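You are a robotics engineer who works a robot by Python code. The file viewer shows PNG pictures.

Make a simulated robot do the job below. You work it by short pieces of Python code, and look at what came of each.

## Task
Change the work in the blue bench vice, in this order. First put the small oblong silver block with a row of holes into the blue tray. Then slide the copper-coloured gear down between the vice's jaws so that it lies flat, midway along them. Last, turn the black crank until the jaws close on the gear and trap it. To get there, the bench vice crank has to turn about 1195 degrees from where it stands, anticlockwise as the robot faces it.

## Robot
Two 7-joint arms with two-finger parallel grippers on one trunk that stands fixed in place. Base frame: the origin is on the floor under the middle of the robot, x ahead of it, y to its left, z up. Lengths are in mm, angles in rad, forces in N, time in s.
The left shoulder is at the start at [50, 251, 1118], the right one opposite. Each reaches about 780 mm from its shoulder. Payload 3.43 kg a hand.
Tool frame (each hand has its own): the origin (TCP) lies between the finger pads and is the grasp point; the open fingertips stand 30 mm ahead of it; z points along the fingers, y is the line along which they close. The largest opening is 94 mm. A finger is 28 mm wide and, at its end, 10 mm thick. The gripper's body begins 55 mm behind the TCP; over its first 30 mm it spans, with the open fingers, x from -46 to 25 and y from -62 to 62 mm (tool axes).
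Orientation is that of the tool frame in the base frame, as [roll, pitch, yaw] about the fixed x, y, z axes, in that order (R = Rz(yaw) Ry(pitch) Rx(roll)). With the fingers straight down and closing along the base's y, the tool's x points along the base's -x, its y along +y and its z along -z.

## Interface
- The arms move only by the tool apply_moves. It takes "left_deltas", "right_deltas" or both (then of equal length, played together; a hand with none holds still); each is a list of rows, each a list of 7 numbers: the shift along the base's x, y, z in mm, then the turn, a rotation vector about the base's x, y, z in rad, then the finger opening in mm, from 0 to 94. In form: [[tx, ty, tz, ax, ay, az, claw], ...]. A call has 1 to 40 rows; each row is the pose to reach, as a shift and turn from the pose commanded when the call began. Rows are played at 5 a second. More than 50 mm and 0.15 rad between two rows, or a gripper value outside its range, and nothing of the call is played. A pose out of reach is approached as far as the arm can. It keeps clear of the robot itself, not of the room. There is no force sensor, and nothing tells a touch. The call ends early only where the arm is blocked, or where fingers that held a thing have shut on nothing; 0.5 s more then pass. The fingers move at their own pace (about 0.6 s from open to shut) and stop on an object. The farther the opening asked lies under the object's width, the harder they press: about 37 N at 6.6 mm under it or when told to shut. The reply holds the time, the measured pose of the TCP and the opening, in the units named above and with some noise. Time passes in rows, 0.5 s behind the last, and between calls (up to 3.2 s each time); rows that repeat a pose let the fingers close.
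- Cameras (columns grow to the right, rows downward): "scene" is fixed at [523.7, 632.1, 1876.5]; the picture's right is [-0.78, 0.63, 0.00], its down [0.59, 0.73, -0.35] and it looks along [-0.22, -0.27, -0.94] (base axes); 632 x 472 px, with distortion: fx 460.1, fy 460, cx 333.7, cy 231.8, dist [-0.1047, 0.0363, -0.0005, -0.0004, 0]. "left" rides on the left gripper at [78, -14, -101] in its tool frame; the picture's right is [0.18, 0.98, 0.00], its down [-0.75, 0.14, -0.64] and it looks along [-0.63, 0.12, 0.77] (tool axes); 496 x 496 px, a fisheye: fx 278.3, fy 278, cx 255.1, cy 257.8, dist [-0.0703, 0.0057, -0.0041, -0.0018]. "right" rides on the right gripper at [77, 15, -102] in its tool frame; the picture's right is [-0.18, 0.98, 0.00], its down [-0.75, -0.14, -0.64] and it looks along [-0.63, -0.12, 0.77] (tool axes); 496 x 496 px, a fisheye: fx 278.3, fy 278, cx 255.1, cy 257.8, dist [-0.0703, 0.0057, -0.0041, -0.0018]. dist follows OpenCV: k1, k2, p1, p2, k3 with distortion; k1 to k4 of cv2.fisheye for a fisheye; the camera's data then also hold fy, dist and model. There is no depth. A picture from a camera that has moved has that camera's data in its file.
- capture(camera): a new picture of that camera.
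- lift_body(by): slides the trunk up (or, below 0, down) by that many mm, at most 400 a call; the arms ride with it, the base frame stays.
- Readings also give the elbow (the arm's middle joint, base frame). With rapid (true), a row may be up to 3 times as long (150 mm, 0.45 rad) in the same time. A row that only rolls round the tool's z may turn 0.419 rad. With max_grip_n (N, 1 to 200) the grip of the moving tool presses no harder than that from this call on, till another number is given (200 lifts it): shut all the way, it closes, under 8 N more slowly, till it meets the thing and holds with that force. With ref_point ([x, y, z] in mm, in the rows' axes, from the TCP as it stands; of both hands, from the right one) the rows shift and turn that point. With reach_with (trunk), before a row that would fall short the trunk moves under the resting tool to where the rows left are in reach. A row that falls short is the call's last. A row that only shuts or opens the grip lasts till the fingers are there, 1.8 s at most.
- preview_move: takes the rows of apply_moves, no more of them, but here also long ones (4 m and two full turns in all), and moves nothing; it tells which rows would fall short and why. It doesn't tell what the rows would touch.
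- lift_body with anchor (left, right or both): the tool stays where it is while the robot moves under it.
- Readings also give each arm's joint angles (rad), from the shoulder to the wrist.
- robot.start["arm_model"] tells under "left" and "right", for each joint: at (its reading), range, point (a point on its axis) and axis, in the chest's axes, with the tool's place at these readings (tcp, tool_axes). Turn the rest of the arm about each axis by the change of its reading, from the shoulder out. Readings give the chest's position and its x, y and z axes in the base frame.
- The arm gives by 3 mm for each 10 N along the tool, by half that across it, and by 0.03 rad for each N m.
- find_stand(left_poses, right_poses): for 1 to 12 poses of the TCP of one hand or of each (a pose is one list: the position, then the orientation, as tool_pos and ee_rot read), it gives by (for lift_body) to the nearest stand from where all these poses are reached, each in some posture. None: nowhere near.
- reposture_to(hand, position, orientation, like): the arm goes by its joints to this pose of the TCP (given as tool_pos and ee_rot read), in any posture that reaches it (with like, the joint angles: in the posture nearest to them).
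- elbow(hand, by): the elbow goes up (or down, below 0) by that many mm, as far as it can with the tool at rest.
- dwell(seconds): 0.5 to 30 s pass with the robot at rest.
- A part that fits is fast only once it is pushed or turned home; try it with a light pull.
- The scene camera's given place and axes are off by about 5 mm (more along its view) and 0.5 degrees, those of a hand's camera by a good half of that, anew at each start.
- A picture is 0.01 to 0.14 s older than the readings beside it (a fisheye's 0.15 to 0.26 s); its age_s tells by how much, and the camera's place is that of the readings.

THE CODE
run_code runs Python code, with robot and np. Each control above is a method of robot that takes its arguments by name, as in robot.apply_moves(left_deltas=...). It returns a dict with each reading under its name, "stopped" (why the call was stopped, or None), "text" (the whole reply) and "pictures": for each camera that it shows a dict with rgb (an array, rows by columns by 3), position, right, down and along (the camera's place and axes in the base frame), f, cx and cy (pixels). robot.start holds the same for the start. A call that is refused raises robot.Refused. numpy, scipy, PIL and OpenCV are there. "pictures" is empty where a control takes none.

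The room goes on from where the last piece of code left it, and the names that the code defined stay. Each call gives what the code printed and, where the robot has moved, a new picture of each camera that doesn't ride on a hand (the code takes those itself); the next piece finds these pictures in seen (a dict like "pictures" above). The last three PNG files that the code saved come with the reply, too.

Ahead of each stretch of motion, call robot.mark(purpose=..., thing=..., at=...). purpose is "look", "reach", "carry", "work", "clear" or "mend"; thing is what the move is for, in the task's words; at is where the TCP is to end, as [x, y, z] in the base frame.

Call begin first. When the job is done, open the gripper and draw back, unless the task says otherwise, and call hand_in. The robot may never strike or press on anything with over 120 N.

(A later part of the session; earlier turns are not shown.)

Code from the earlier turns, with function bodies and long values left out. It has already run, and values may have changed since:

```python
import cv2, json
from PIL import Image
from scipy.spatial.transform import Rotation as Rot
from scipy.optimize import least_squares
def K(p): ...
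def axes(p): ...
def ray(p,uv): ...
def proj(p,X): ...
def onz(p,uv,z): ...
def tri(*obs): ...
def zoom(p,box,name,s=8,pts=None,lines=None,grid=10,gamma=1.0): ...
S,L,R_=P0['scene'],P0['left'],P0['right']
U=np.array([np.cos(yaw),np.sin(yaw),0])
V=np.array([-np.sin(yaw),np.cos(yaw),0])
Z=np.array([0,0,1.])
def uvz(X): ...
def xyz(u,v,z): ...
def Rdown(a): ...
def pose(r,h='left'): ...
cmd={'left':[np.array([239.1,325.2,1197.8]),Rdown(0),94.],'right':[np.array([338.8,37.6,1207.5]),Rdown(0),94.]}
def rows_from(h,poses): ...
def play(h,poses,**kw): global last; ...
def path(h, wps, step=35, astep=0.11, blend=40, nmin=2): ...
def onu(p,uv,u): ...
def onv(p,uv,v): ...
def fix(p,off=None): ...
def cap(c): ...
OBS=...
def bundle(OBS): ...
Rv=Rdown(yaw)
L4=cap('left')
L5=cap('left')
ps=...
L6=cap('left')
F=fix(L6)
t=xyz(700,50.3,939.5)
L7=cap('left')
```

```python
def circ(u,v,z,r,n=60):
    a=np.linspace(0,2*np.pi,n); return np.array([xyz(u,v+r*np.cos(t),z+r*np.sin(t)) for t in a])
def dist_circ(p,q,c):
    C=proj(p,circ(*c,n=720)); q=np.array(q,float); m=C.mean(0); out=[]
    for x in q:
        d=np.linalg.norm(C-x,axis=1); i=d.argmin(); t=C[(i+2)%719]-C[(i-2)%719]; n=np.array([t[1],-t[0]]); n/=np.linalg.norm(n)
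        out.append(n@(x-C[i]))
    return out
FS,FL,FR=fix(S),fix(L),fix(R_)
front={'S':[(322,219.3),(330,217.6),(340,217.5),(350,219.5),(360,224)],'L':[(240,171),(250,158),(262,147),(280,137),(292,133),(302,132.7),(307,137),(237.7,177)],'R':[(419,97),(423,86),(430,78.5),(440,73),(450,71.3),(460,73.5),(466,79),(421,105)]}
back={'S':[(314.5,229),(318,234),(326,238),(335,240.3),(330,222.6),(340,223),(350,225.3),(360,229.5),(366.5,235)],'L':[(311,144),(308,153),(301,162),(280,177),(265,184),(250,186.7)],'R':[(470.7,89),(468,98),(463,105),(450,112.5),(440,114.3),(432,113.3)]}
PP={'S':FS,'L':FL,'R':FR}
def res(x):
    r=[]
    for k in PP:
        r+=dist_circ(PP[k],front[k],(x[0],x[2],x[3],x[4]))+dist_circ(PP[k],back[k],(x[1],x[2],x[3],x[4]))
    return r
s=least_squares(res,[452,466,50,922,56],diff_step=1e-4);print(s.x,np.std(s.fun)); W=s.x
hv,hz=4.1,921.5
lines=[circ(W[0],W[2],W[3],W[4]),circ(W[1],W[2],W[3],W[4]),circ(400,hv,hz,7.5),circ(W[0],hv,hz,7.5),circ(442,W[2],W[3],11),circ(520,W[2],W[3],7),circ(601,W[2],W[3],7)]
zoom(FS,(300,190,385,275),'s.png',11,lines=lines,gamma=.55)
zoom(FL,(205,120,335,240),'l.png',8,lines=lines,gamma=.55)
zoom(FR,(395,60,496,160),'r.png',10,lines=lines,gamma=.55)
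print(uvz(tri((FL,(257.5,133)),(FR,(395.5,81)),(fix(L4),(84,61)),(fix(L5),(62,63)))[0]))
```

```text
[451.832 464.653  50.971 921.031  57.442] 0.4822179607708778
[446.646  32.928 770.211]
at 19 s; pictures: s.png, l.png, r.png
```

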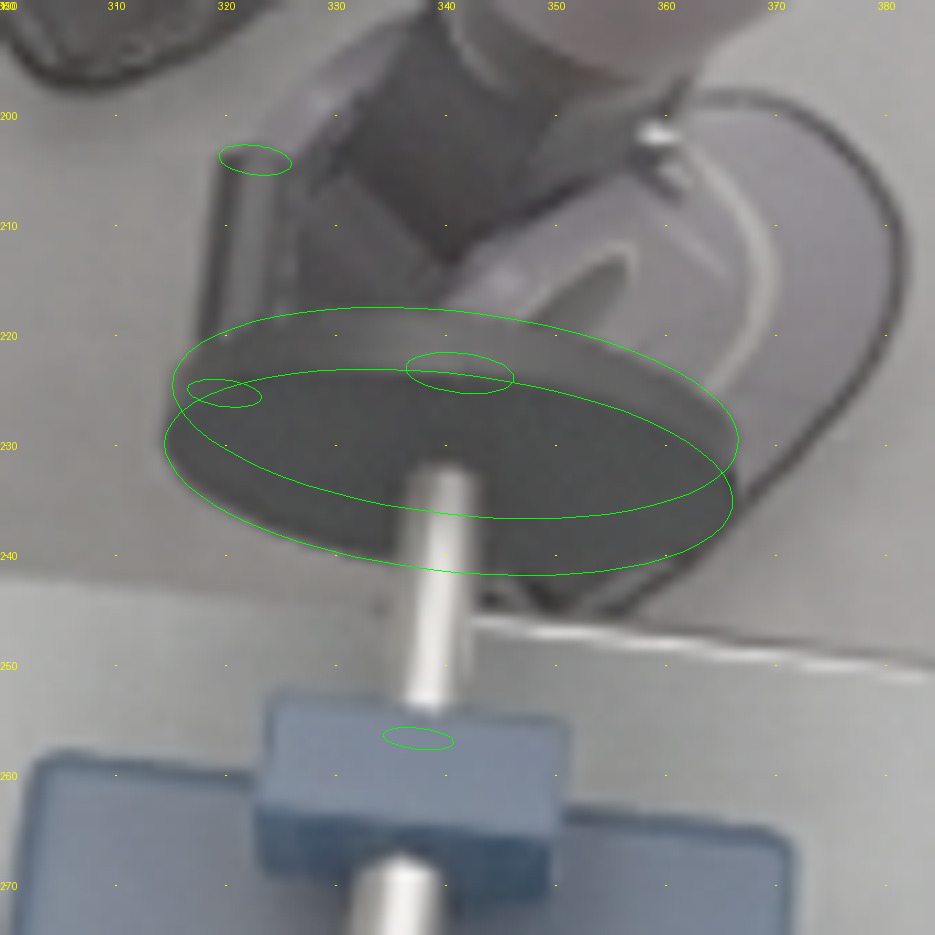

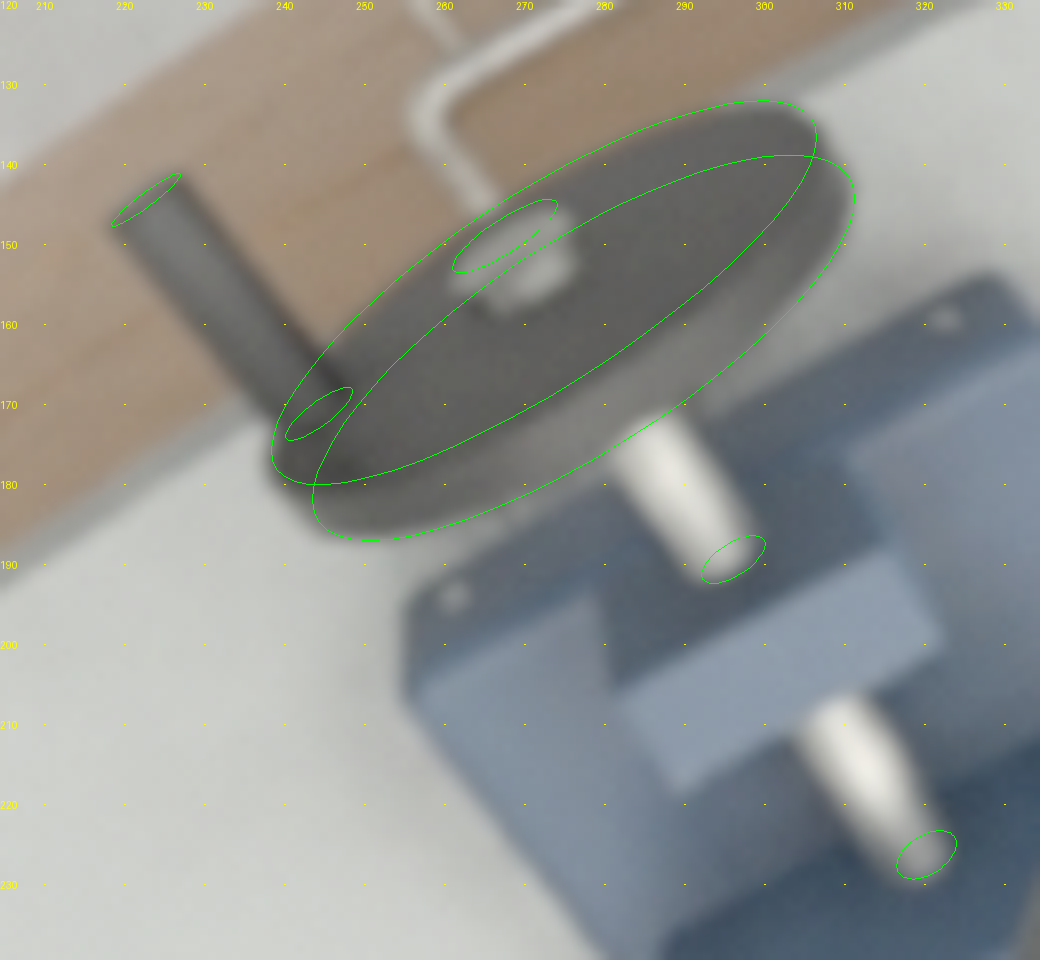

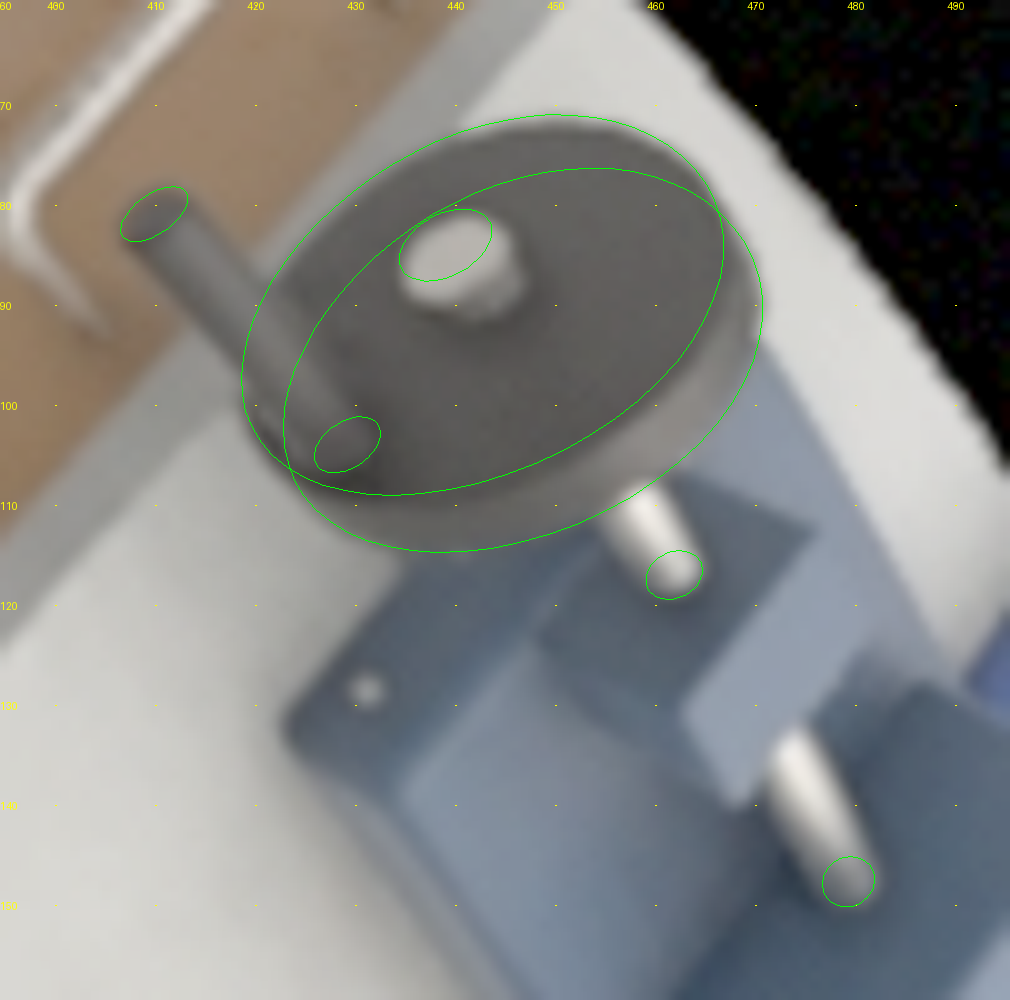

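```python
pk=xyz(690,165,1075)
robot.mark(purpose='clear',thing='copper-coloured gear',at=pk.tolist())
cmd['left'][2]=42
ps=[(t,Rv,42)]+path('left',[(xyz(698,51,1050),Rv,42),(pk,Rv,42)],step=35,blend=25)
play('left',ps)
L8=cap('left'); S8=cap('scene')
Image.fromarray(L8['rgb']).resize((992,992),Image.BICUBIC).save('l2.png')
zoom(S8,(280,270,380,400),'s.png',8,gamma=.8)
def Rcr(al,be,flip):
    # tool leans al from the crank axis; be=0: comes from the right, be=90: from above
    w=np.cos(be)*V-np.sin(be)*Z; z=np.cos(al)*U+np.sin(al)*w; y=np.cross(U,w)*(-1 if flip else 1)
    return Rot.from_matrix(np.array([np.cross(y,z),y,z]).T)
CV,CZ,CR=50.6,921.2,46.6
def hp(phi,u): return xyz(u,CV-CR*np.cos(phi),CZ+CR*np.sin(phi))
for al in (25,45):
  for be in (0,30,60,90):
    for flip in (0,1):
        R=Rcr(np.radians(al),np.radians(be),flip); z=R.as_matrix()[:,2]
        ps=[(hp(0,417)-80*z,R,50)]+[(hp(a,417),R,50) for a in np.linspace(0,2*np.pi,9)]
        try: tx=robot.preview_move(right_deltas=rows_from('right',ps))['text']
        except robot.Refused as e: tx=str(e)
        print(al,be,flip,round((R*cmd['right'][1].inv()).magnitude(),2),tx[:400].replace('\n',' | '))
```

```text
t 21.9 stopped None pos [ 371.2  604.7 1074.4] uvz [ 690.066  165.109 1074.4  ] err [ 0.066  0.109 -0.6  ] rot [-0.     0.001  0.   ] grip 42.2
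25 0 0 1.6 right hand would fall short: row 1, 2, 3, 4, 5, 6, 7, 8, 9, 10 (row 1: the arm would meet the robot's body; short by 60.0 mm and 0.279 rad; the last pose is in reach with the trunk moved by -50.0 mm; with reach_with the robot looks for a place from which the rows are in reach)
25 0 1 2.9 right hand would fall short: row 1, 2, 3, 4, 5, 6, 7, 8, 9, 10 (row 1: the arm would meet the robot's body; short by 261.0 mm and 2.164 rad; another posture of the arm reaches the last pose; with reach_with the robot looks for a place from which the rows are in reach)
25 30 0 1.36 right hand would fall short: row 1, 2, 3, 4, 5, 6, 7, 8, 9, 10 (row 1: the arm would meet the robot's body; short by 97.0 mm and 0.401 rad; the last pose is in reach with the trunk moved by -50.0 mm; with reach_with the robot looks for a place from which the rows are in reach)
25 30 1 3.08 right hand would fall short: row 2, 3, 4, 5, 6, 7, 8, 9, 10 (row 2: the arm would meet the robot's body; short by 16.0 mm and 0.0 rad; no clear posture reaches the last pose from here; it does with the tool turned by [0.227, -0.07, 0.122] rad about the base axes; with reach_with the robot looks for a place from which the rows are in reach)
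25 60 0 1.27 right hand would fall short: row 1, 2, 3, 4, 5, 6, 7, 8, 9, 10 (row 1: the arm would meet the robot's body; short by 136.0 mm and 0.506 rad; no clear posture reaches the last pose from here; it does with the tool turned by [0.0, 0.105, 0.244] rad about the base axes; with reach_with the robot looks for a place from which the rows are in reach)
25 60 1 2.77 right hand would fall short: row 1, 2, 3, 4, 5, 6, 7, 8, 9, 10 (row 1: the arm would meet the robot's body; short by 21.0 mm and 0.175 rad; no clear posture reaches the last pose from here; it does with the tool turned by [0.157, 0.0, 0.209] rad about the base axes; with reach_with the robot looks for a place from which the rows are in reach)
25 90 0 1.35 right hand would fall short: row 1, 2, 3, 4, 5, 6, 7, 8, 9, 10 (row 1: the arm would meet the robot's body; short by 175.0 mm and 0.698 rad; no clear posture reaches the last pose from here; it does with the tool turned by [0.157, 0.157, 0.471] rad about the base axes; with reach_with the robot looks for a place from which the rows are in reach)
25 90 1 2.48 right hand would fall short: row 1, 2, 3, 4, 5, 6, 7, 8, 9, 10 (row 1: the arm would meet the robot's body; short by 66.0 mm and 0.471 rad; no clear posture reaches the last pose from here; it does with the tool turned by [0.157, 0.157, 0.471] rad about the base axes; with reach_with the robot looks for a place from which the rows are in reach)
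45 0 0 1.57 right hand would fall short: row 4, 5, 6, 7, 8 (row 4: the arm would meet the robot's body; short by 12.0 mm and 0.0 rad; another posture of the arm reaches the last pose; with reach_with the robot looks for a place from which the rows are in reach)
45 0 1 3.14 right hand would fall short: row 1, 2, 3, 4, 5, 6, 7, 8, 9, 10 (row 1: the arm would meet the robot's body; short by 259.0 mm and 2.391 rad; another posture of the arm reaches the last pose; with reach_with the robot looks for a place from which the rows are in reach)
45 30 0 1.25 right hand would fall short: row 4, 5, 6, 7, 8 (row 4: the arm would meet the robot's body; short by 21.0 mm and 0.0 rad; another posture of the arm reaches the last pose; with reach_with the robot looks for a place from which the rows are in reach)
45 30 1 2.88 right hand would fall short: row 4, 5, 6, 7, 8 (row 4: the arm would meet the robot's body; short by 24.0 mm and 0.0 rad; another posture of the arm reaches the last pose; with reach_with the robot looks for a place from which the rows are in reach)
45 60 0 1.06 right hand would fall short: row 2, 3, 4, 5, 6, 7, 8, 9, 10 (row 2: the arm would meet the robot's body; short by 33.0 mm and 0.0 rad; no clear posture reaches the last pose from here; it does with the tool turned by [0.192, 0.07, 0.157] rad about the base axes; with reach_with the robot looks for a place from which the rows are in reach)
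45 60 1 2.64 right hand would fall short: row 2, 3, 4, 5, 6, 7, 8, 9, 10 (row 2: the arm would meet the robot's body; short by 50.0 mm and 0.0 rad; no clear posture reaches the last pose from here; it does with the tool turned by [0.244, -0.07, 0.017] rad about the base axes; with reach_with the robot looks for a place from which the rows are in reach)
45 90 0 1.1 right hand would fall short: row 1, 2, 3, 4, 5, 6, 7, 8, 9, 10 (row 1: the arm would meet the robot's body; short by 125.0 mm and 0.419 rad; no clear posture reaches the last pose from here; with reach_with the robot looks for a place from which the rows are in reach)
45 90 1 2.42 right hand would fall short: row 1, 2, 3, 4, 5, 6, 7, 8, 9, 10 (row 1: the arm would meet the robot's body; short by 69.0 mm and 0.506 rad; no clear posture reaches the last pose from here; with reach_with the robot looks for a place from which the rows are in reach)
at 22 s; pictures: scene, l2.png, s.png
```

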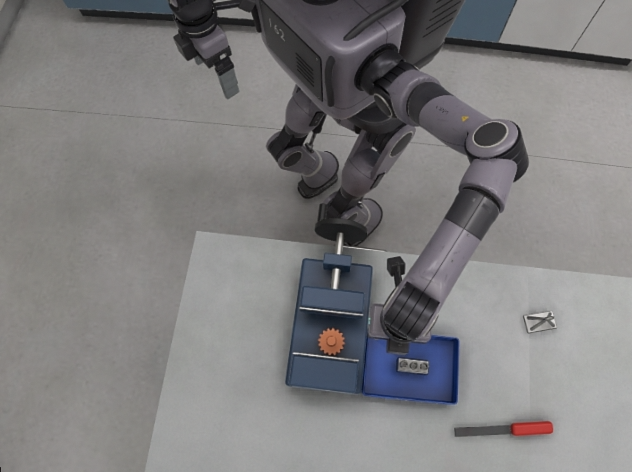

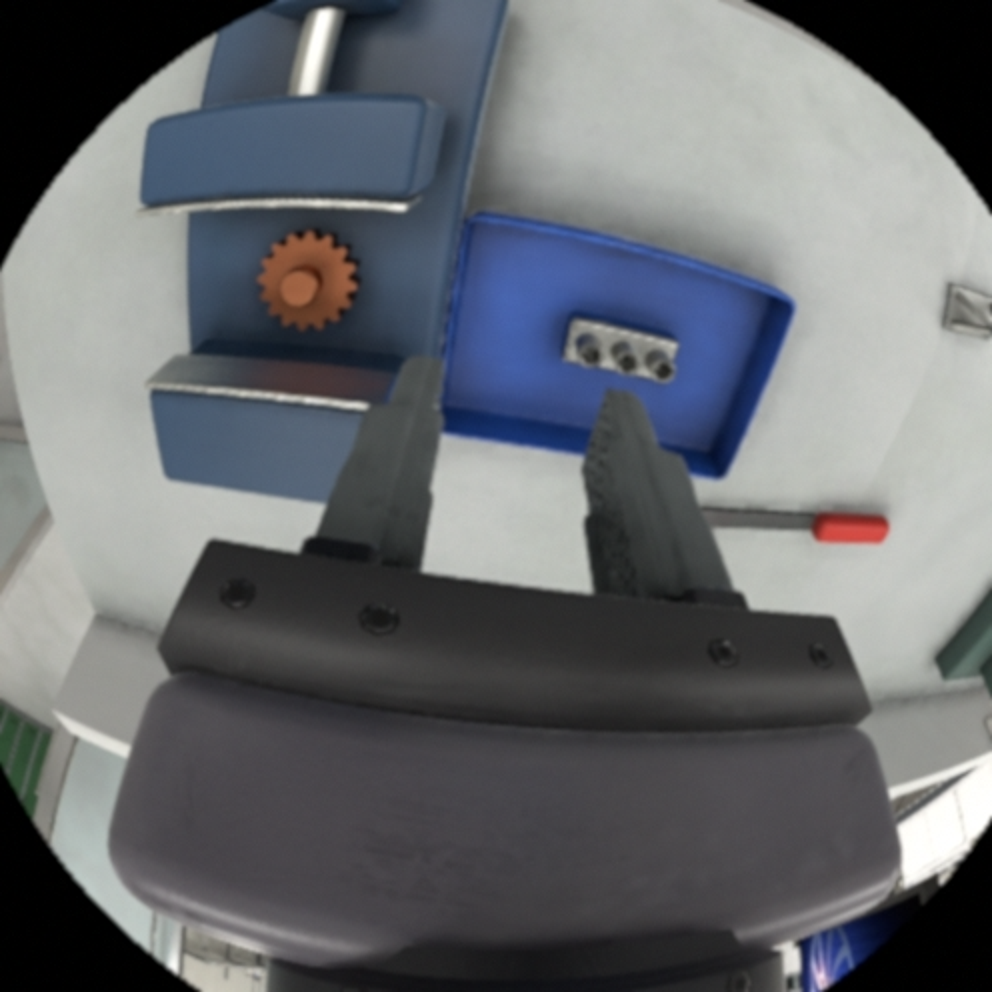

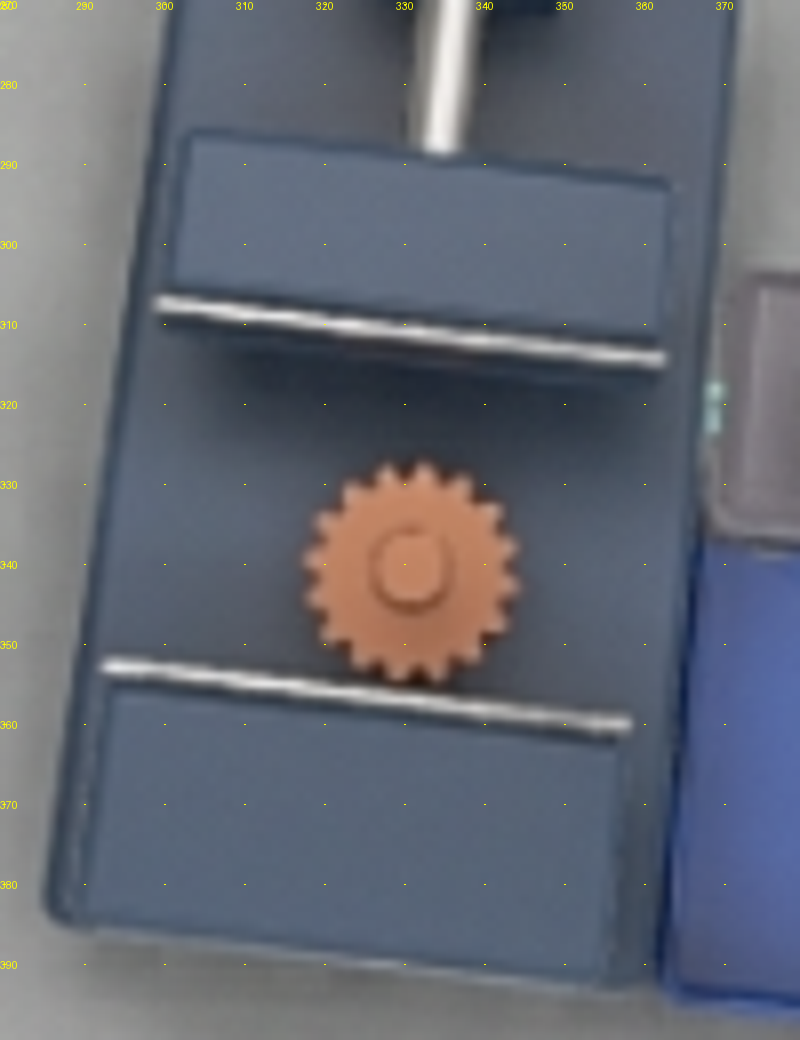

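```python
def test(h,al,be,flip,u=417,back=70):
    R=Rcr(np.radians(al),np.radians(be),flip); z=R.as_matrix()[:,2]
    ps=[(hp(0,u)-back*z,R,50)]+[(hp(a,u),R,50) for a in np.linspace(0,2*np.pi,9)]
    try: tx=robot.preview_move(**{h+'_deltas':rows_from(h,ps)})['text']
    except robot.Refused as e: tx=str(e)
    print(h,al,be,flip,round((R*cmd[h][1].inv()).magnitude(),2),'x',uvz(R.as_matrix()[:,0]),tx[:210].replace('\n',' | '))
for al in (55,65,75):
    for be in (0,20,40,60): test('right',al,be,0)
for al in (45,60,75,90):
    for be in (90,135,180): test('left',al,be,0,back=40)
```

```text
right 55 0 0 1.58 x [-0.819  0.574  0.   ] right hand would fall short: row 4, 5, 6, 7, 8, 9 (row 4: the arm would meet the robot's body; short by 24.0 mm and 0.0 rad; another posture of the arm reaches the last pose; with reach_with the robot looks for
right 55 20 0 1.33 x [-0.819  0.539 -0.196] right hand would fall short: row 4, 5, 6, 7, 8 (row 4: the arm would meet the robot's body; short by 12.0 mm and 0.0 rad; another posture of the arm reaches the last pose; with reach_with the robot looks for a 
right 55 40 0 1.12 x [-0.819  0.439 -0.369] right hand would fall short: row 4, 5, 6, 7, 8, 9 (row 4: the arm would meet the robot's body; short by 35.0 mm and 0.0 rad; another posture of the arm reaches the last pose; with reach_with the robot looks for
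right 55 60 0 0.99 x [-0.819  0.287 -0.497] right hand would fall short: row 2, 3, 4, 5, 6, 7, 8, 9, 10 (row 2: the arm would meet the robot's body; short by 34.0 mm and 0.0 rad; no clear posture reaches the last pose from here; it does with the tool tur
right 65 0 0 1.6 x [-0.906  0.423  0.   ] right hand would fall short: row 2, 3, 4, 5, 6, 7, 8, 9, 10 (row 2: the arm would meet the robot's body; short by 35.0 mm and 0.0 rad; another posture of the arm reaches the last pose; with reach_with the robot
right 65 20 0 1.33 x [-0.906  0.397 -0.145] right hand would fall short: row 4, 5, 6, 7, 8, 9 (row 4: the arm would meet the robot's body; short by 36.0 mm and 0.0 rad; another posture of the arm reaches the last pose; with reach_with the robot looks for
right 65 40 0 1.1 x [-0.906  0.324 -0.272] right hand would fall short: row 3, 4, 5, 6, 7, 8, 9, 10 (row 3: the arm would meet the robot's body; short by 33.0 mm and 0.0 rad; the last pose is in reach with the trunk moved by -50.0 mm; with reach_with th
right 65 60 0 0.94 x [-0.906  0.211 -0.366] right hand would fall short: row 2, 3, 4, 5, 6, 7, 8, 9, 10 (row 2: the arm would meet the robot's body; short by 50.0 mm and 0.0 rad; no clear posture reaches the last pose from here; it does with the tool tur
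right 75 0 0 1.64 x [-0.966  0.259  0.   ] right hand would fall short: row 1, 2, 3, 4, 5, 6, 7, 8, 9, 10 (row 1: the arm would meet the robot's body; short by 7.0 mm and 0.035 rad; the last pose is in reach with the trunk moved by -100.0 mm; with reach
right 75 20 0 1.36 x [-0.966  0.243 -0.089] right hand would fall short: row 2, 3, 4, 5, 6, 7, 8, 9, 10 (row 2: the arm would meet the robot's body; short by 12.0 mm and 0.0 rad; no clear posture reaches the last pose from here; it does with the tool tur
right 75 40 0 1.1 x [-0.966  0.198 -0.166] right hand would fall short: row 2, 3, 4, 5, 6, 7, 8, 9, 10 (row 2: the arm would meet the robot's body; short by 30.0 mm and 0.0 rad; no clear posture reaches the last pose from here; it does with the tool tur
right 75 60 0 0.91 x [-0.966  0.129 -0.224] right hand would fall short: row 1, 2, 3, 4, 5, 6, 7, 8, 9, 10 (row 1: the arm would meet the robot's body; short by 22.0 mm and 0.07 rad; no clear posture reaches the last pose from here; it does with the tool
left 45 90 0 0.79 x [-0.707  0.    -0.707] left hand would fall short: row 1, 2, 3, 4, 5, 6, 7, 8, 9, 10 (row 1: joint 4 at its end (1 is at the shoulder); short by 140.0 mm and 0.297 rad; the last pose is in reach with the trunk moved by -250.0 mm; wit
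left 45 135 0 1.1 x [-0.707 -0.5   -0.5  ] left hand would fall short: row 1, 2, 3, 4, 5, 6, 7, 8, 9, 10 (row 1: joint 4 at its end (1 is at the shoulder); short by 151.0 mm and 0.471 rad; no clear posture reaches the last pose from here; with reach_wit
left 45 180 0 1.72 x [-0.707 -0.707 -0.   ] left hand would fall short: row 1, 2, 3, 4, 5, 6, 7, 8, 9, 10 (row 1: joint 4 at its end (1 is at the shoulder); short by 142.0 mm and 0.681 rad; the last pose is in reach with the trunk moved by 50.0 mm; with 
left 60 90 0 0.52 x [-0.866  0.    -0.5  ] left hand would fall short: row 1, 2, 3, 4, 5, 6, 7, 8, 9, 10 (row 1: joint 4 at its end (1 is at the shoulder); short by 98.0 mm and 0.14 rad; the last pose is in reach with the trunk moved by -200.0 mm; with 
left 60 135 0 0.94 x [-0.866 -0.354 -0.354] left hand would fall short: row 1, 2, 3, 4, 5, 6, 7, 8, 9, 10 (row 1: joint 4 at its end (1 is at the shoulder); short by 119.0 mm and 0.314 rad; the last pose is in reach with the trunk moved by -300.0 mm; wit
left 60 180 0 1.64 x [-0.866 -0.5   -0.   ] left hand would fall short: row 1, 2, 3, 4, 5, 6, 7, 8, 9, 10 (row 1: joint 4 at its end (1 is at the shoulder); short by 83.0 mm and 0.384 rad; another posture of the arm reaches the last pose; with reach_with
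left 75 90 0 0.26 x [-0.966  0.    -0.259] left hand would fall short: row 1, 2, 3, 4, 5, 6, 7, 8, 9, 10 (row 1: joint 4 at its end (1 is at the shoulder); short by 36.0 mm and 0.035 rad; the last pose is in reach with the trunk moved by -100.0 mm; with
left 75 135 0 0.83 x [-0.966 -0.183 -0.183] left hand would fall short: row 1, 2, 3, 4, 5, 6, 7, 8, 9, 10 (row 1: joint 4 at its end (1 is at the shoulder); short by 78.0 mm and 0.192 rad; the last pose is in reach with the trunk moved by -250.0 mm; with
left 75 180 0 1.59 x [-0.966 -0.259 -0.   ] left hand would fall short: row 7, 8, 9 (row 7: the arm would meet the robot's body; short by 12.0 mm and 0.0 rad; another posture of the arm reaches the last pose; with reach_with the robot looks for a place f
left 90 90 0 0.0 x [-1. -0. -0.] left hand would fall short: row 5, 6, 7 (row 5: joint 4 at its end (1 is at the shoulder); short by 13.0 mm and 0.0 rad; another posture of the arm reaches the last pose; with reach_with the robot looks for a p
left 90 135 0 0.79 x [-1. -0. -0.] left hand would fall short: row 1, 2, 3, 4, 10 (row 1: joint 4 at its end (1 is at the shoulder); short by 17.0 mm and 0.035 rad; the last pose is in reach with the trunk moved by 50.0 mm; with reach_with the r
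left 90 180 0 1.57 x [-1. -0.  0.] every row is in reach
at 22 s; pictures: scene
```

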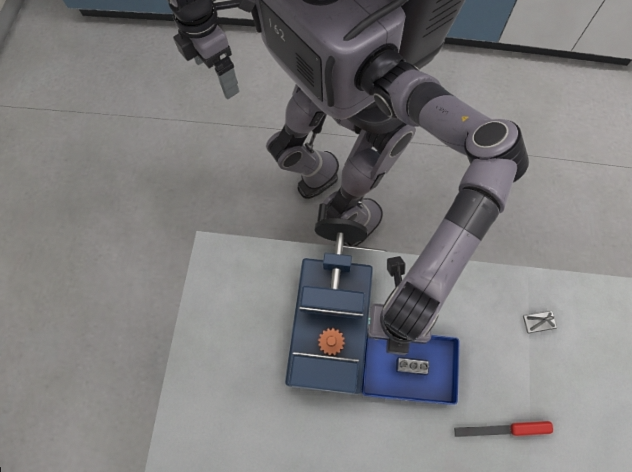

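```python
AM=robot.start['arm_model']['left']
LIM=np.array(AM['range'])
def fk(q,cz=1118.):
    R=np.eye(3);t=np.zeros(3);pts=[];axs=[]
    for i in range(7):
        p=np.array(AM['point'][i]);a=np.array(AM['axis'][i]);a=a/np.linalg.norm(a)
        pts.append(R@p+t);axs.append(R@a)
        Ri=cv2.Rodrigues(a*(q[i]-AM['at'][i]))[0]
        t=t+R@(p-Ri@p);R=R@Ri
    o=np.array([0,0,cz])
    return R@np.array(AM['tcp'])+t+o,R@np.array(AM['tool_axes']).T,np.array(pts)+o,np.array(axs)
def ik(p,R,q0,cz=1118.,it=60,k=0.15):
    q=np.array(q0,float);Rm=R.as_matrix()
    for i in range(it):
        P,M,pts,ax=fk(q,cz)
        e=np.r_[(p-P)/300,cv2.Rodrigues(Rm@M.T)[0].ravel()]
        J=np.vstack([np.cross(ax,P-pts).T/300,ax.T]);Jp=J.T@np.linalg.inv(J@J.T+1e-4*np.eye(6))
        g=np.exp(-(q-LIM[:,0])*3)-np.exp(-(LIM[:,1]-q)*3)
        dq=Jp@e+(k if i<it-4 else 0)*(np.eye(7)-Jp@J)@g
        q=np.clip(q+dq*min(1,.4/max(abs(dq).max(),1e-9)),LIM[:,0],LIM[:,1])
    return q,np.linalg.norm(e)
qn=np.array(last['left_joint angles']);print(qn,fk(qn)[0],fk(qn)[2][3],last['left_elbow'])
rng=np.random.default_rng(0)
for cz in (1118,1205):
  for al,be in [(30,180),(45,180),(60,180),(72,180),(60,160),(60,200),(72,200)]:
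    for flip in (0,1):
        R=Rcr(np.radians(al),np.radians(be),flip);sol=[]
        for j in range(12):
            q,e=ik(hp(np.pi/2,417),R,rng.uniform(LIM[:,0],LIM[:,1]),cz,it=70,k=.3)
            if e<2e-3 and not any(abs(q-s).max()<.5 for s in sol): sol.append(q)
        for q in sol:
            Q=[];E=[];qq=q
            for a in np.linspace(np.pi/2,2.5*np.pi,9):
                qq,e=ik(hp(a,417),R,qq,cz,it=15);Q.append(qq);E.append(e)
            Q=np.array(Q);m=np.minimum(Q-LIM[:,0],LIM[:,1]-Q).min(0)
            if max(E)<3e-3: print(cz,al,be,flip,'q',q.round(2),'margin',m.min().round(2),'j',m.argmin()+1,'elbow',fk(q,cz)[2][3].round())
```

```text
[-0.197  2.121 -0.03   1.243 -0.979  1.527 -2.649] [ 371.023  604.274 1074.564] [  99.977  505.151 1266.204] [101.3, 506.6, 1266.9]
1118 72 180 0 q [ 0.25  2.02 -1.56  2.48  1.23  1.16  1.24] margin 0.03 j 4 elbow [  23.  528. 1226.]
1118 72 180 0 q [ 0.27  2.02 -1.58  2.48 -1.91 -1.15 -1.9 ] margin 0.03 j 4 elbow [  20.  528. 1225.]
1118 72 180 1 q [ 0.24  2.02 -1.56  2.48 -1.91 -1.16  1.24] margin 0.03 j 4 elbow [  24.  528. 1226.]
1118 72 180 1 q [ 2.6   1.    2.13  2.48  1.38  1.55 -2.01] margin 0.03 j 4 elbow [ 134.  511. 1237.]
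1118 72 180 1 q [-0.76  0.    0.9   2.48 -1.17  1.02  0.37] margin 0.03 j 4 elbow [-146.  268.  894.]
1118 72 180 1 q [ 0.65  2.04 -1.85  2.48  1.14  0.98 -1.82] margin 0.03 j 4 elbow [ -26.  525. 1209.]
1118 72 180 1 q [ 2.59  1.    2.13  2.48 -1.76 -1.55  1.13] margin 0.03 j 4 elbow [ 136.  511. 1237.]
1118 60 200 0 q [-0.83 -0.17  0.68  2.43  2.29 -0.81  0.  ] margin 0.08 j 4 elbow [-157.  212.  907.]
1118 60 200 0 q [ 0.23  1.7  -1.64  2.43  1.3   1.52  1.09] margin 0.08 j 4 elbow [  44.  549. 1137.]
1118 60 200 0 q [ 2.63  1.4   2.19  2.43 -1.8  -1.64 -2.08] margin 0.08 j 4 elbow [  77.  547. 1141.]
1118 60 200 0 q [ 0.3   1.71 -1.7   2.43 -1.85 -1.52 -2.05] margin 0.08 j 4 elbow [  42.  549. 1137.]
1118 60 200 1 q [-0.93 -0.03  0.59  2.43 -0.65  0.69 -0.19] margin 0.08 j 4 elbow [-179.  252.  927.]
1118 60 200 1 q [ 2.62  1.4   2.19  2.43 -1.8  -1.64  1.06] margin 0.08 j 4 elbow [  77.  547. 1142.]
1118 60 200 1 q [ 0.39  1.71 -1.79  2.43  1.29  1.5  -2.05] margin 0.08 j 4 elbow [  38.  549. 1136.]
1118 60 200 1 q [ 2.63  1.4   2.19  2.43  1.34  1.64 -2.08] margin 0.08 j 4 elbow [  77.  547. 1141.]
1118 72 200 0 q [ 0.25  1.76 -1.6   2.33 -2.01 -1.45 -1.87] margin 0.19 j 4 elbow [  41.  547. 1153.]
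1118 72 200 0 q [ 0.31  1.76 -1.65  2.33  1.13  1.44  1.27] margin 0.19 j 4 elbow [  37.  547. 1152.]
1118 72 200 0 q [ 2.63  1.33  2.21  2.33 -1.94 -1.61 -1.94] margin 0.19 j 4 elbow [  88.  544. 1161.]
1118 72 200 0 q [-0.71 -0.09  0.77  2.33  2.29 -1.05  0.09] margin 0.19 j 4 elbow [-133.  237.  883.]
1118 72 200 1 q [ 0.64  1.78 -1.94  2.33  1.1   1.38 -1.84] margin 0.19 j 4 elbow [  19.  546. 1148.]
1118 72 200 1 q [-0.82  0.03  0.69  2.33 -0.7   0.93 -0.06] margin 0.19 j 4 elbow [-157.  273.  904.]
1118 72 200 1 q [ 0.13  1.76 -1.49  2.33 -2.   -1.47  1.26] margin 0.19 j 4 elbow [  47.  547. 1155.]
1118 72 200 1 q [ 2.64  1.33  2.21  2.33  1.2   1.61 -1.94] margin 0.19 j 4 elbow [  87.  544. 1161.]
1205 30 180 0 q [ 0.16  1.31 -1.62  2.43  1.79  1.77  0.45] margin 0.08 j 4 elbow [  64.  533. 1109.]
1205 30 180 0 q [ 2.63  1.9   2.24  2.43 -1.43 -1.57 -2.73] margin 0.08 j 4 elbow [   7.  528. 1102.]
1205 30 180 0 q [-0.38  1.27 -1.04  2.43 -1.41 -1.62 -2.72] margin 0.08 j 4 elbow [  20.  530. 1104.]
1205 30 180 1 q [-1.   -0.31  0.28  2.43  2.44 -0.23  2.34] margin 0.0 j 2 elbow [-180.  164. 1035.]
1205 30 180 1 q [-0.27  1.28 -1.16  2.43  1.74  1.66 -2.71] margin 0.08 j 4 elbow [  30.  531. 1105.]
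1205 30 180 1 q [ 2.63  1.9   2.24  2.43  1.71  1.57 -2.73] margin 0.08 j 4 elbow [   7.  528. 1102.]
1205 30 180 1 q [-1.05 -0.13  0.19  2.43  0.3   0.19 -1.76] margin 0.03 j 1 elbow [-196.  217. 1040.]
1205 30 180 1 q [-1.02  0.82 -0.24  2.43 -1.59 -1.07  0.38] margin 0.08 j 4 elbow [-116.  465. 1081.]
1205 45 180 0 q [-0.28  1.48 -1.2   2.4   1.62  1.49  0.66] margin 0.12 j 4 elbow [  44.  546. 1159.]
1205 45 180 0 q [2.61 1.68 2.21 2.39 1.61 1.46 0.66] margin 0.12 j 4 elbow [  36.  545. 1158.]
1205 45 180 0 q [-0.99 -0.16  0.44  2.4   2.16 -0.44 -0.34] margin 0.12 j 4 elbow [-187.  211. 1028.]
1205 45 180 1 q [ 0.13  1.48 -1.62  2.4  -1.51 -1.53  0.66] margin 0.12 j 4 elbow [  55.  546. 1160.]
1205 45 180 1 q [-0.01  1.48 -1.47  2.4   1.63  1.51 -2.48] margin 0.12 j 4 elbow [  51.  546. 1159.]
1205 45 180 1 q [-1.05 -0.02  0.36  2.4  -0.65  0.32 -0.63] margin 0.07 j 1 elbow [-199.  252. 1041.]
1205 45 180 1 q [ 2.61  1.68  2.21  2.39  1.61  1.46 -2.49] margin 0.12 j 4 elbow [  36.  545. 1158.]
1205 60 180 0 q [ 0.29  1.62 -1.75  2.32  1.43  1.31  0.91] margin 0.19 j 4 elbow [  48.  549. 1200.]
1205 60 180 0 q [-0.89 -0.09  0.61  2.32  2.05 -0.76 -0.1 ] margin 0.19 j 4 elbow [-172.  236. 1006.]
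1205 60 180 0 q [ 2.6   1.51  2.2   2.32 -1.69 -1.36 -2.24] margin 0.2 j 4 elbow [  62.  549. 1201.]
1205 60 180 1 q [ 0.15  1.62 -1.61  2.32 -1.71 -1.32  0.91] margin 0.19 j 4 elbow [  50.  549. 1200.]
1205 60 180 1 q [-0.94 -0.02  0.56  2.32 -1.    0.68 -0.17] margin 0.14 j 1 elbow [-181.  257. 1017.]
1205 60 180 1 q [ 2.6   1.51  2.2   2.32  1.45  1.36 -2.24] margin 0.2 j 4 elbow [  61.  549. 1201.]
1205 72 180 0 q [ 0.21  1.69 -1.61  2.24 -1.92 -1.2  -2.01] margin 0.28 j 4 elbow [  46.  549. 1221.]
1205 72 180 0 q [-0.79 -0.01  0.71  2.24  2.04 -1.02  0.  ] margin 0.28 j 4 elbow [-152.  260.  985.]
1205 72 180 0 q [ 0.21  1.69 -1.61  2.24  1.23  1.2   1.13] margin 0.28 j 4 elbow [  46.  549. 1221.]
1205 72 180 1 q [ 0.44  1.7  -1.82  2.24  1.21  1.17 -2.  ] margin 0.28 j 4 elbow [  38.  549. 1219.]
1205 72 180 1 q [ 0.21  1.69 -1.61  2.24 -1.92 -1.2   1.13] margin 0.28 j 4 elbow [  46.  549. 1221.]
1205 72 180 1 q [ 2.6   1.42  2.22  2.24 -1.85 -1.3   1.1 ] margin 0.24 j 1 elbow [  76.  548. 1225.]
1205 72 180 1 q [-1.03  0.31  0.53  2.24  2.46 -0.69  2.8 ] margin 0.12 j 1 elbow [-181.  353. 1046.]
1205 72 180 1 q [ 2.6   1.42  2.22  2.24  1.29  1.3  -2.04] margin 0.25 j 1 elbow [  76.  548. 1225.]
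1205 60 160 0 q [ 2.58  1.28  2.22  2.51 -1.38 -1.26 -2.48] margin 0.01 j 4 elbow [  98.  541. 1259.]
1205 60 160 0 q [ 0.05  1.8  -1.46  2.51  1.73  1.09  0.63] margin 0.0 j 4 elbow [  50.  546. 1253.]
1205 60 160 0 q [ 0.21  1.8  -1.6   2.51 -1.42 -1.05 -2.52] margin 0.0 j 4 elbow [  40.  546. 1251.]
1205 60 160 0 q [-0.92 -0.06  0.66  2.51  1.48 -0.76  0.32] margin 0.0 j 4 elbow [-177.  247. 1011.]
1205 60 160 1 q [ 0.19  1.8  -1.58  2.51  1.72  1.06 -2.52] margin 0.0 j 4 elbow [  41.  546. 1252.]
1205 60 160 1 q [ 0.18  1.8  -1.57  2.51 -1.42 -1.06  0.63] margin 0.0 j 4 elbow [  42.  546. 1252.]
1205 60 200 0 q [-0.78 -0.17  0.59  2.13  2.39 -0.96 -0.29] margin 0.23 j 2 elbow [-145.  210.  983.]
1205 60 200 0 q [-0.12  1.42 -1.32  2.13 -1.89 -1.54 -2.03] margin 0.34 j 6 elbow [  47.  543. 1142.]
1205 60 200 0 q [ 2.64  1.75  2.23  2.13 -1.92 -1.48 -2.01] margin 0.19 j 1 elbow [  28.  541. 1140.]
1205 60 200 1 q [-0.91  0.08  0.41  2.13 -0.39  0.79 -0.62] margin 0.18 j 1 elbow [-173.  282. 1010.]
1205 60 200 1 q [-0.06  1.43 -1.39  2.13 -1.88 -1.55  1.11] margin 0.33 j 6 elbow [  50.  543. 1143.]
1205 60 200 1 q [-0.2   1.42 -1.24  2.13  1.25  1.53 -2.03] margin 0.36 j 6 elbow [  44.  543. 1142.]
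1205 60 200 1 q [-0.56  1.38 -0.84  2.13 -1.93 -1.46  1.14] margin 0.39 j 4 elbow [  24.  541. 1139.]
1205 60 200 1 q [ 2.65  1.75  2.23  2.13 -1.92 -1.48  1.13] margin 0.19 j 1 elbow [  29.  541. 1140.]
1205 60 200 1 q [-0.86 -0.03  0.48  2.13  2.58 -0.85  2.68] margin 0.26 j 5 elbow [-164.  250.  998.]
1205 72 200 0 q [-0.32  1.46 -1.07  2.04 -2.07 -1.47 -1.87] margin 0.39 j 6 elbow [  44.  545. 1155.]
1205 72 200 0 q [-0.7  -0.08  0.65  2.04  2.36 -1.16 -0.21] margin 0.32 j 2 elbow [-129.  240.  966.]
1205 72 200 0 q [-0.11  1.47 -1.29  2.04  1.09  1.49  1.26] margin 0.38 j 6 elbow [  50.  545. 1156.]
1205 72 200 0 q [ 2.67  1.69  2.25  2.04 -2.08 -1.45 -1.86] margin 0.16 j 1 elbow [  38.  545. 1154.]
1205 72 200 1 q [ 0.04  1.48 -1.45  2.04 -2.05 -1.5   1.25] margin 0.36 j 6 elbow [  55.  546. 1157.]
1205 72 200 1 q [ 0.36  1.47 -1.79  2.04  1.12  1.53 -1.9 ] margin 0.33 j 6 elbow [  63.  545. 1158.]
1205 72 200 1 q [ 2.57  1.7   2.36  2.04  1.05  1.43 -1.85] margin 0.18 j 1 elbow [  33.  544. 1153.]
1205 72 200 1 q [-0.94  0.38  0.34  2.04 -0.16  0.9  -0.77] margin 0.2 j 1 elbow [-160.  369. 1029.]
1205 72 200 1 q [-0.82  0.11  0.51  2.04  2.58 -1.02  2.73] margin 0.26 j 5 elbow [-153.  292.  990.]
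at 22 s; pictures: none, as the robot has not moved
```

```python
robot.mark(purpose='reach',thing='black crank',at=hp(0,416).tolist())
r=robot.lift_body(by=85); last=r; print(r['text'])
cmd['left'][0]=cmd['left'][0]+[0,0,85]; cmd['right'][0]=cmd['right'][0]+[0,0,85]
for al in (45,55,65):
    for be in (180,190,200):
        for fl in (0,1): test('left',al,be,fl,u=416,back=50)
```

```text
clock: 23.5
left_tool_pos: [370.9, 604.1, 1157.8]
left_ee_rot: [3.14, -0.002, -2.356]
left_grip_width: 42.2
left_joint angles: [-0.201, 2.121, -0.033, 1.244, -0.977, 1.522, -2.651]
left_elbow: [99.2, 504.9, 1351.0]
right_tool_pos: [338.6, 38.5, 1291.8]
right_ee_rot: [3.141, 0.0, -3.141]
right_grip_width: 94.1
right_joint angles: [2.121, -0.03, -1.269, 1.276, -1.086, 1.96, -1.653]
right_elbow: [299.7, -223.1, 1367.4]
trunk travel left (down, up): [-419.0, 13.0]
chest position: [-0.2, 0.2, 1203.7]
chest axes: [[1.0, 0.0, -0.0001], [0.0, 1.0, -0.0002], [0.0001, 0.0002, 1.0]]
left 45 180 0 1.72 x [-0.707 -0.707 -0.   ] left hand would fall short: row 1 (row 1: joint 4 at its end (1 is at the shoulder); short by 126.0 mm and 0.524 rad; another posture of the arm reaches the last pose; with reach_with the robot looks for a plac
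left 45 180 1 2.59 x [0.707 0.707 0.   ] left hand would fall short: row 1, 2, 3, 4, 5, 6, 7, 8, 9, 10 (row 1: joint 4 at its end (1 is at the shoulder); short by 241.0 mm and 1.536 rad; another posture of the arm reaches the last pose; with reach_wit
left 45 190 0 1.87 x [-0.707 -0.696  0.123] every row is in reach
left 45 190 1 2.55 x [ 0.707  0.696 -0.123] left hand would fall short: row 1, 2, 3, 4, 5, 6, 7, 8, 9, 10 (row 1: joint 4 at its end (1 is at the shoulder); short by 248.0 mm and 1.518 rad; another posture of the arm reaches the last pose; with reach_wit
left 45 200 0 2.02 x [-0.707 -0.664  0.242] left hand would fall short: row 1, 2, 3, 4, 5, 6, 7, 8, 9, 10 (row 1: the arm would meet the robot's body; short by 79.0 mm and 0.401 rad; another posture of the arm reaches the last pose; with reach_with the r
left 45 200 1 2.5 x [ 0.707  0.664 -0.242] left hand would fall short: row 1, 2, 3, 4, 5, 6, 7, 8, 9, 10 (row 1: joint 4 at its end (1 is at the shoulder); short by 254.0 mm and 1.518 rad; another posture of the arm reaches the last pose; with reach_wit
left 55 180 0 1.66 x [-0.819 -0.574 -0.   ] left hand would fall short: row 1, 2, 3, 4, 5, 6, 7, 8, 9, 10 (row 1: the arm would meet the robot's body; short by 52.0 mm and 0.209 rad; another posture of the arm reaches the last pose; with reach_with the r
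left 55 180 1 2.71 x [0.819 0.574 0.   ] left hand would fall short: row 1, 2, 3, 4, 5, 6, 7, 8, 9, 10 (row 1: joint 4 at its end (1 is at the shoulder); short by 238.0 mm and 1.588 rad; another posture of the arm reaches the last pose; with reach_wit
left 55 190 0 1.82 x [-0.819 -0.565  0.1  ] left hand would fall short: row 1, 2, 3, 4, 5, 6, 7, 8, 9, 10 (row 1: the arm would meet the robot's body; short by 73.0 mm and 0.332 rad; another posture of the arm reaches the last pose; with reach_with the r
left 55 190 1 2.68 x [ 0.819  0.565 -0.1  ] left hand would fall short: row 1, 2, 3, 4, 5, 6, 7, 8, 9, 10 (row 1: joint 4 at its end (1 is at the shoulder); short by 245.0 mm and 1.606 rad; another posture of the arm reaches the last pose; with reach_wit
left 55 200 0 1.98 x [-0.819 -0.539  0.196] left hand would fall short: row 1, 2, 3, 4, 5, 6, 7, 8, 9, 10 (row 1: the arm would meet the robot's body; short by 78.0 mm and 0.367 rad; another posture of the arm reaches the last pose; with reach_with the r
left 55 200 1 2.64 x [ 0.819  0.539 -0.196] left hand would fall short: row 1, 2, 3, 4, 5, 6, 7, 8, 9, 10 (row 1: joint 4 at its end (1 is at the shoulder); short by 252.0 mm and 1.606 rad; another posture of the arm reaches the last pose; with reach_wit
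left 65 180 0 1.62 x [-0.906 -0.423 -0.   ] left hand would fall short: row 1, 2, 3, 4, 5, 6, 7, 8, 9, 10 (row 1: the arm would meet the robot's body; short by 47.0 mm and 0.175 rad; another posture of the arm reaches the last pose; with reach_with the r
left 65 180 1 2.83 x [0.906 0.423 0.   ] left hand would fall short: row 1, 2, 3, 4, 5, 6, 7, 8, 9, 10 (row 1: joint 4 at its end (1 is at the shoulder); short by 231.0 mm and 1.641 rad; another posture of the arm reaches the last pose; with reach_wit
left 65 190 0 1.78 x [-0.906 -0.416  0.073] left hand would fall short: row 1, 2, 3, 4, 5, 6, 7, 8, 9, 10 (row 1: the arm would meet the robot's body; short by 65.0 mm and 0.297 rad; another posture of the arm reaches the last pose; with reach_with the r
left 65 190 1 2.81 x [ 0.906  0.416 -0.073] left hand would fall short: row 1, 2, 3, 4, 5, 6, 7, 8, 9, 10 (row 1: joint 4 at its end (1 is at the shoulder); short by 240.0 mm and 1.676 rad; another posture of the arm reaches the last pose; with reach_wit
left 65 200 0 1.95 x [-0.906 -0.397  0.145] left hand would fall short: row 1, 2, 3, 4, 5, 6, 7, 8, 9, 10 (row 1: the arm would meet the robot's body; short by 77.0 mm and 0.367 rad; another posture of the arm reaches the last pose; with reach_with the r
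left 65 200 1 2.79 x [ 0.906  0.397 -0.145] left hand would fall short: row 1, 2, 3, 4, 5, 6, 7, 8, 9, 10 (row 1: joint 4 at its end (1 is at the shoulder); short by 249.0 mm and 1.693 rad; another posture of the arm reaches the last pose; with reach_wit
at 24 s; pictures: scene
```

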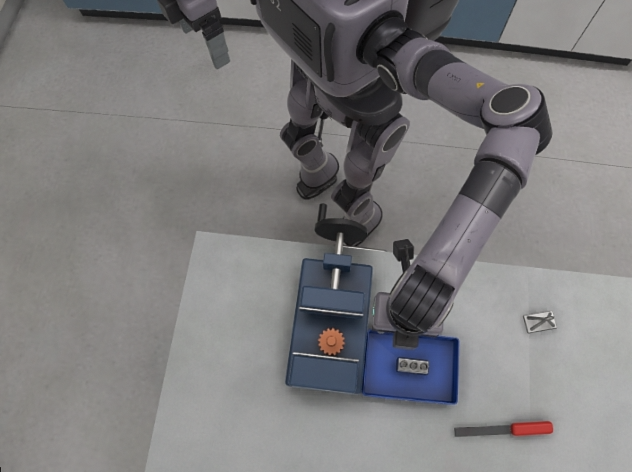

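```python
cz=1203.5
Rc=Rcr(np.radians(55),np.radians(188),0); zc=Rc.as_matrix()[:,2]
pre=hp(0,416)-65*zc+10*V
qn=np.array(last['left_joint angles'])
qt,e=ik(pre,Rc,[-0.1,1.55,-1.35,2.3,-1.7,-1.4,-2.25],cz);print(qt,e,uvz(pre))
jp=[]
for s_ in np.linspace(0,1,13):
    q=qn+(qt-qn)*s_;P,M,pts,_=fk(q,cz);jp.append((P,Rot.from_matrix(M),42));print(round(s_,2),uvz(P).round(),uvz(M[:,2]).round(2),'wrist',uvz(pts[5]).round(),'elbow',pts[3].round())
circle=[(hp(a,416+30*a/(4*np.pi)),Rc,42) for a in np.linspace(0,4*np.pi,17)]
r=robot.preview_move(left_deltas=rows_from('left',jp[1:]+circle));print(r.keys(),r['text'])
```

```text
[-0.275  1.316 -1.318  2.1   -1.838 -1.513 -2.247] 1.0760285525748778e-15 [378.718  66.727 913.79 ]
0.0 [ 690.  165. 1158.] [-0.  0. -1.] wrist [ 690.  165. 1348.] elbow [ 101.  505. 1351.]
0.08 [ 713.  175. 1096.] [ 0.11 -0.01 -0.99] wrist [ 693.  177. 1285.] elbow [  97.  516. 1332.]
0.17 [ 725.  181. 1037.] [ 0.21 -0.05 -0.98] wrist [ 686.  189. 1223.] elbow [  93.  525. 1313.]
0.25 [726. 181. 981.] [ 0.29 -0.1  -0.95] wrist [ 671.  200. 1161.] elbow [  89.  533. 1292.]
0.33 [714. 174. 929.] [ 0.35 -0.19 -0.92] wrist [ 647.  210. 1103.] elbow [  84.  539. 1272.]
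0.42 [690. 160. 885.] [ 0.4  -0.3  -0.87] wrist [ 615.  217. 1050.] elbow [  79.  544. 1251.]
0.5 [655. 141. 851.] [ 0.42 -0.43 -0.8 ] wrist [ 575.  223. 1002.] elbow [  73.  547. 1230.]
0.58 [611. 119. 828.] [ 0.42 -0.57 -0.7 ] wrist [530. 227. 962.] elbow [  66.  549. 1210.]
0.67 [560.  96. 820.] [ 0.42 -0.7  -0.58] wrist [480. 229. 930.] elbow [  59.  549. 1189.]
0.75 [508.  76. 827.] [ 0.42 -0.8  -0.42] wrist [428. 229. 907.] elbow [  52.  547. 1169.]
0.83 [458.  63. 847.] [ 0.44 -0.86 -0.24] wrist [374. 227. 893.] elbow [  45.  544. 1149.]
0.92 [414.  59. 878.] [ 0.49 -0.87 -0.06] wrist [321. 225. 888.] elbow [  37.  540. 1130.]
1.0 [379.  67. 914.] [ 0.57 -0.81  0.11] wrist [270. 221. 892.] elbow [  29.  534. 1112.]
dict_keys(['stopped', 'text', 'every row is in reach', 'pictures']) every row is in reach
at 24 s; pictures: scene
```

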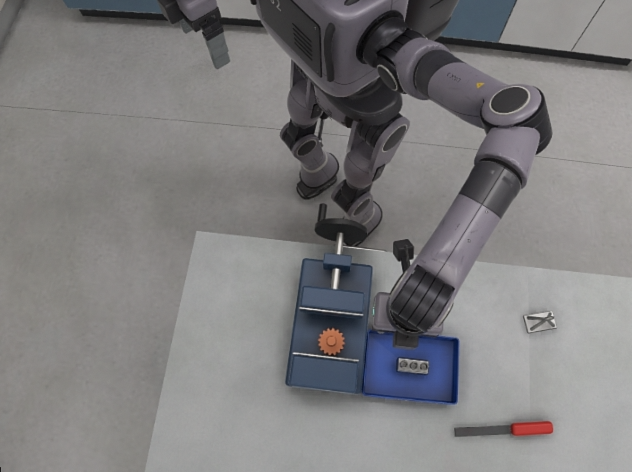

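```python
boxes=[((518,-30,800),(800,135,900)),((600,-15,800),(800,118,970)),((518,20,800),(545,82,948)),((442,-8,862),(466,110,980)),((400,-4,913),(452,12,930)),((470,-300,0),(1100,900,852)),((660,133,800),(800,332,890)),((435,25,755),(480,180,790))]
gp=np.array([[x,y,z] for x in(-14,14) for y in (-35,35) for z in (30,-20)]+[[x,y,z] for x in(-46,25) for y in (-62,0,62) for z in (-55,-110)]+[[95,-14,-101],[-45,0,-190],[45,0,-190],[0,45,-190],[0,-45,-190]],float)
Muv=np.array([U,V,Z])
def clear(P,M):
    X=(gp@M.T+P)@Muv.T; d=[]
    for lo,hi in boxes:
        q=np.maximum(np.array(lo)-X,X-np.array(hi)); d.append(np.linalg.norm(np.maximum(q,0),axis=1)+np.minimum(q.max(1),0))
    return np.min(d,0)
N=12
Q0=np.array([qn+(qt-qn)*s_ for s_ in np.linspace(0,1,N+1)]);Q0[:,3]+=.55*np.sin(np.linspace(0,np.pi,N+1));Q0[:,1]+=.15*np.sin(np.linspace(0,np.pi,N+1))
def res(x):
    Q=np.vstack([qn,x.reshape(-1,7),qt]);F_=[fk(q,cz) for q in Q];P=np.array([f[0] for f in F_])
    r=[np.diff(Q,axis=0).ravel(),np.diff(P,axis=0).ravel()/150,np.diff(P,2,axis=0).ravel()/60,np.maximum(Q[:,3]-2.3,0)*5]
    r+=[np.maximum(50-clear(f[0],f[1]),0)/30 for f in F_[1:-1]]
    return np.concatenate(r)
s=least_squares(res,Q0[1:-1].ravel(),max_nfev=25)
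Q=np.vstack([qn,s.x.reshape(-1,7),qt])
from scipy.interpolate import CubicSpline
cs=CubicSpline(np.linspace(0,1,N+1),Q)
n=20;w=np.ones(n);w[[0,-1]]=.33;w[[1,-2]]=.67
app=[]
for s_ in np.cumsum(w)/w.sum():
    q=cs(s_);P,M,pts,_=fk(q,cz);app.append((P,Rot.from_matrix(M),42));print(uvz(P).round(),uvz(M[:,2]).round(2),q.round(2),clear(P,M).min().round())
app[-1]=(pre,Rc,42)
A_=[tuple(cmd['left'])]+app
print(max(np.linalg.norm(b[0]-a[0]) for a,b in zip(A_,A_[1:])),max((b[1]*a[1].inv()).magnitude() for a,b in zip(A_,A_[1:])))
print(robot.preview_move(left_deltas=rows_from('left',app+circle))['text'])
```

```text
[ 686.  158. 1155.] [ 0.04  0.05 -1.  ] [-0.17  2.15 -0.07  1.33 -1.01  1.46 -2.62] 153.0
[ 677.  146. 1148.] [ 0.15  0.1  -0.98] [-0.12  2.22 -0.15  1.5  -1.07  1.33 -2.57] 142.0
[ 664.  127. 1138.] [ 0.31  0.11 -0.94] [-0.04  2.31 -0.25  1.73 -1.18  1.1  -2.49] 130.0
[ 648.  109. 1129.] [ 0.45  0.04 -0.89] [ 0.03  2.39 -0.34  1.94 -1.3   0.85 -2.4 ] 120.0
[ 631.   92. 1121.] [ 0.54 -0.1  -0.84] [ 0.09  2.46 -0.45  2.1  -1.44  0.59 -2.32] 113.0
[ 610.   78. 1114.] [ 0.56 -0.27 -0.78] [ 0.13  2.51 -0.57  2.22 -1.59  0.31 -2.24] 109.0
[ 587.   65. 1107.] [ 0.52 -0.45 -0.73] [ 0.15  2.55 -0.69  2.29 -1.75  0.02 -2.15] 104.0
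[ 561.   54. 1102.] [ 0.41 -0.63 -0.66] [ 0.14  2.55 -0.8   2.31 -1.91 -0.27 -2.07] 95.0
[ 531.   48. 1097.] [ 0.26 -0.76 -0.59] [ 0.12  2.53 -0.9   2.31 -2.05 -0.53 -1.99] 97.0
[ 499.   44. 1092.] [ 0.1  -0.86 -0.49] [ 0.09  2.49 -0.97  2.31 -2.15 -0.76 -1.91] 87.0
[ 465.   43. 1087.] [-0.04 -0.93 -0.37] [ 0.05  2.41 -1.03  2.3  -2.22 -0.95 -1.84] 63.0
[ 432.   45. 1080.] [-0.16 -0.95 -0.26] [-0.01  2.34 -1.07  2.31 -2.29 -1.09 -1.77] 50.0
[ 401.   49. 1068.] [-0.2  -0.97 -0.11] [-0.09  2.22 -1.13  2.32 -2.31 -1.21 -1.71] 46.0
[ 376.   53. 1050.] [-0.07 -0.99  0.13] [-0.18  1.97 -1.21  2.33 -2.25 -1.35 -1.66] 23.0
[ 359.   60. 1025.] [ 0.11 -0.97  0.2 ] [-0.24  1.77 -1.29  2.32 -2.19 -1.42 -1.68] 50.0
[351.  64. 999.] [ 0.2  -0.97  0.15] [-0.28  1.68 -1.33  2.31 -2.13 -1.41 -1.76] 58.0
[351.  67. 972.] [ 0.32 -0.95  0.08] [-0.3   1.59 -1.35  2.29 -2.03 -1.4  -1.84] 46.0
[359.  70. 942.] [ 0.45 -0.89  0.05] [-0.3   1.47 -1.35  2.23 -1.91 -1.43 -1.96] 40.0
[371.  69. 922.] [ 0.53 -0.84  0.08] [-0.29  1.37 -1.33  2.15 -1.85 -1.48 -2.13] 39.0
[379.  67. 914.] [ 0.57 -0.81  0.11] [-0.27  1.32 -1.32  2.1  -1.84 -1.51 -2.25] 35.0
34.40832042297242 0.4433232764937695
left hand would fall short: row 17, 18, 19, 20, 21, 22, 23, 24, 25, 26, 27, 28, 29, 30, 31, 32, 33, 34, 35, 36, 37 (row 17: the arm would meet the robot's body; short by 10.0 mm and 0.052 rad; another posture of the arm reaches the last pose; with reach_with the robot looks for a place from which the rows are in reach)
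at 24 s; pictures: scene
```

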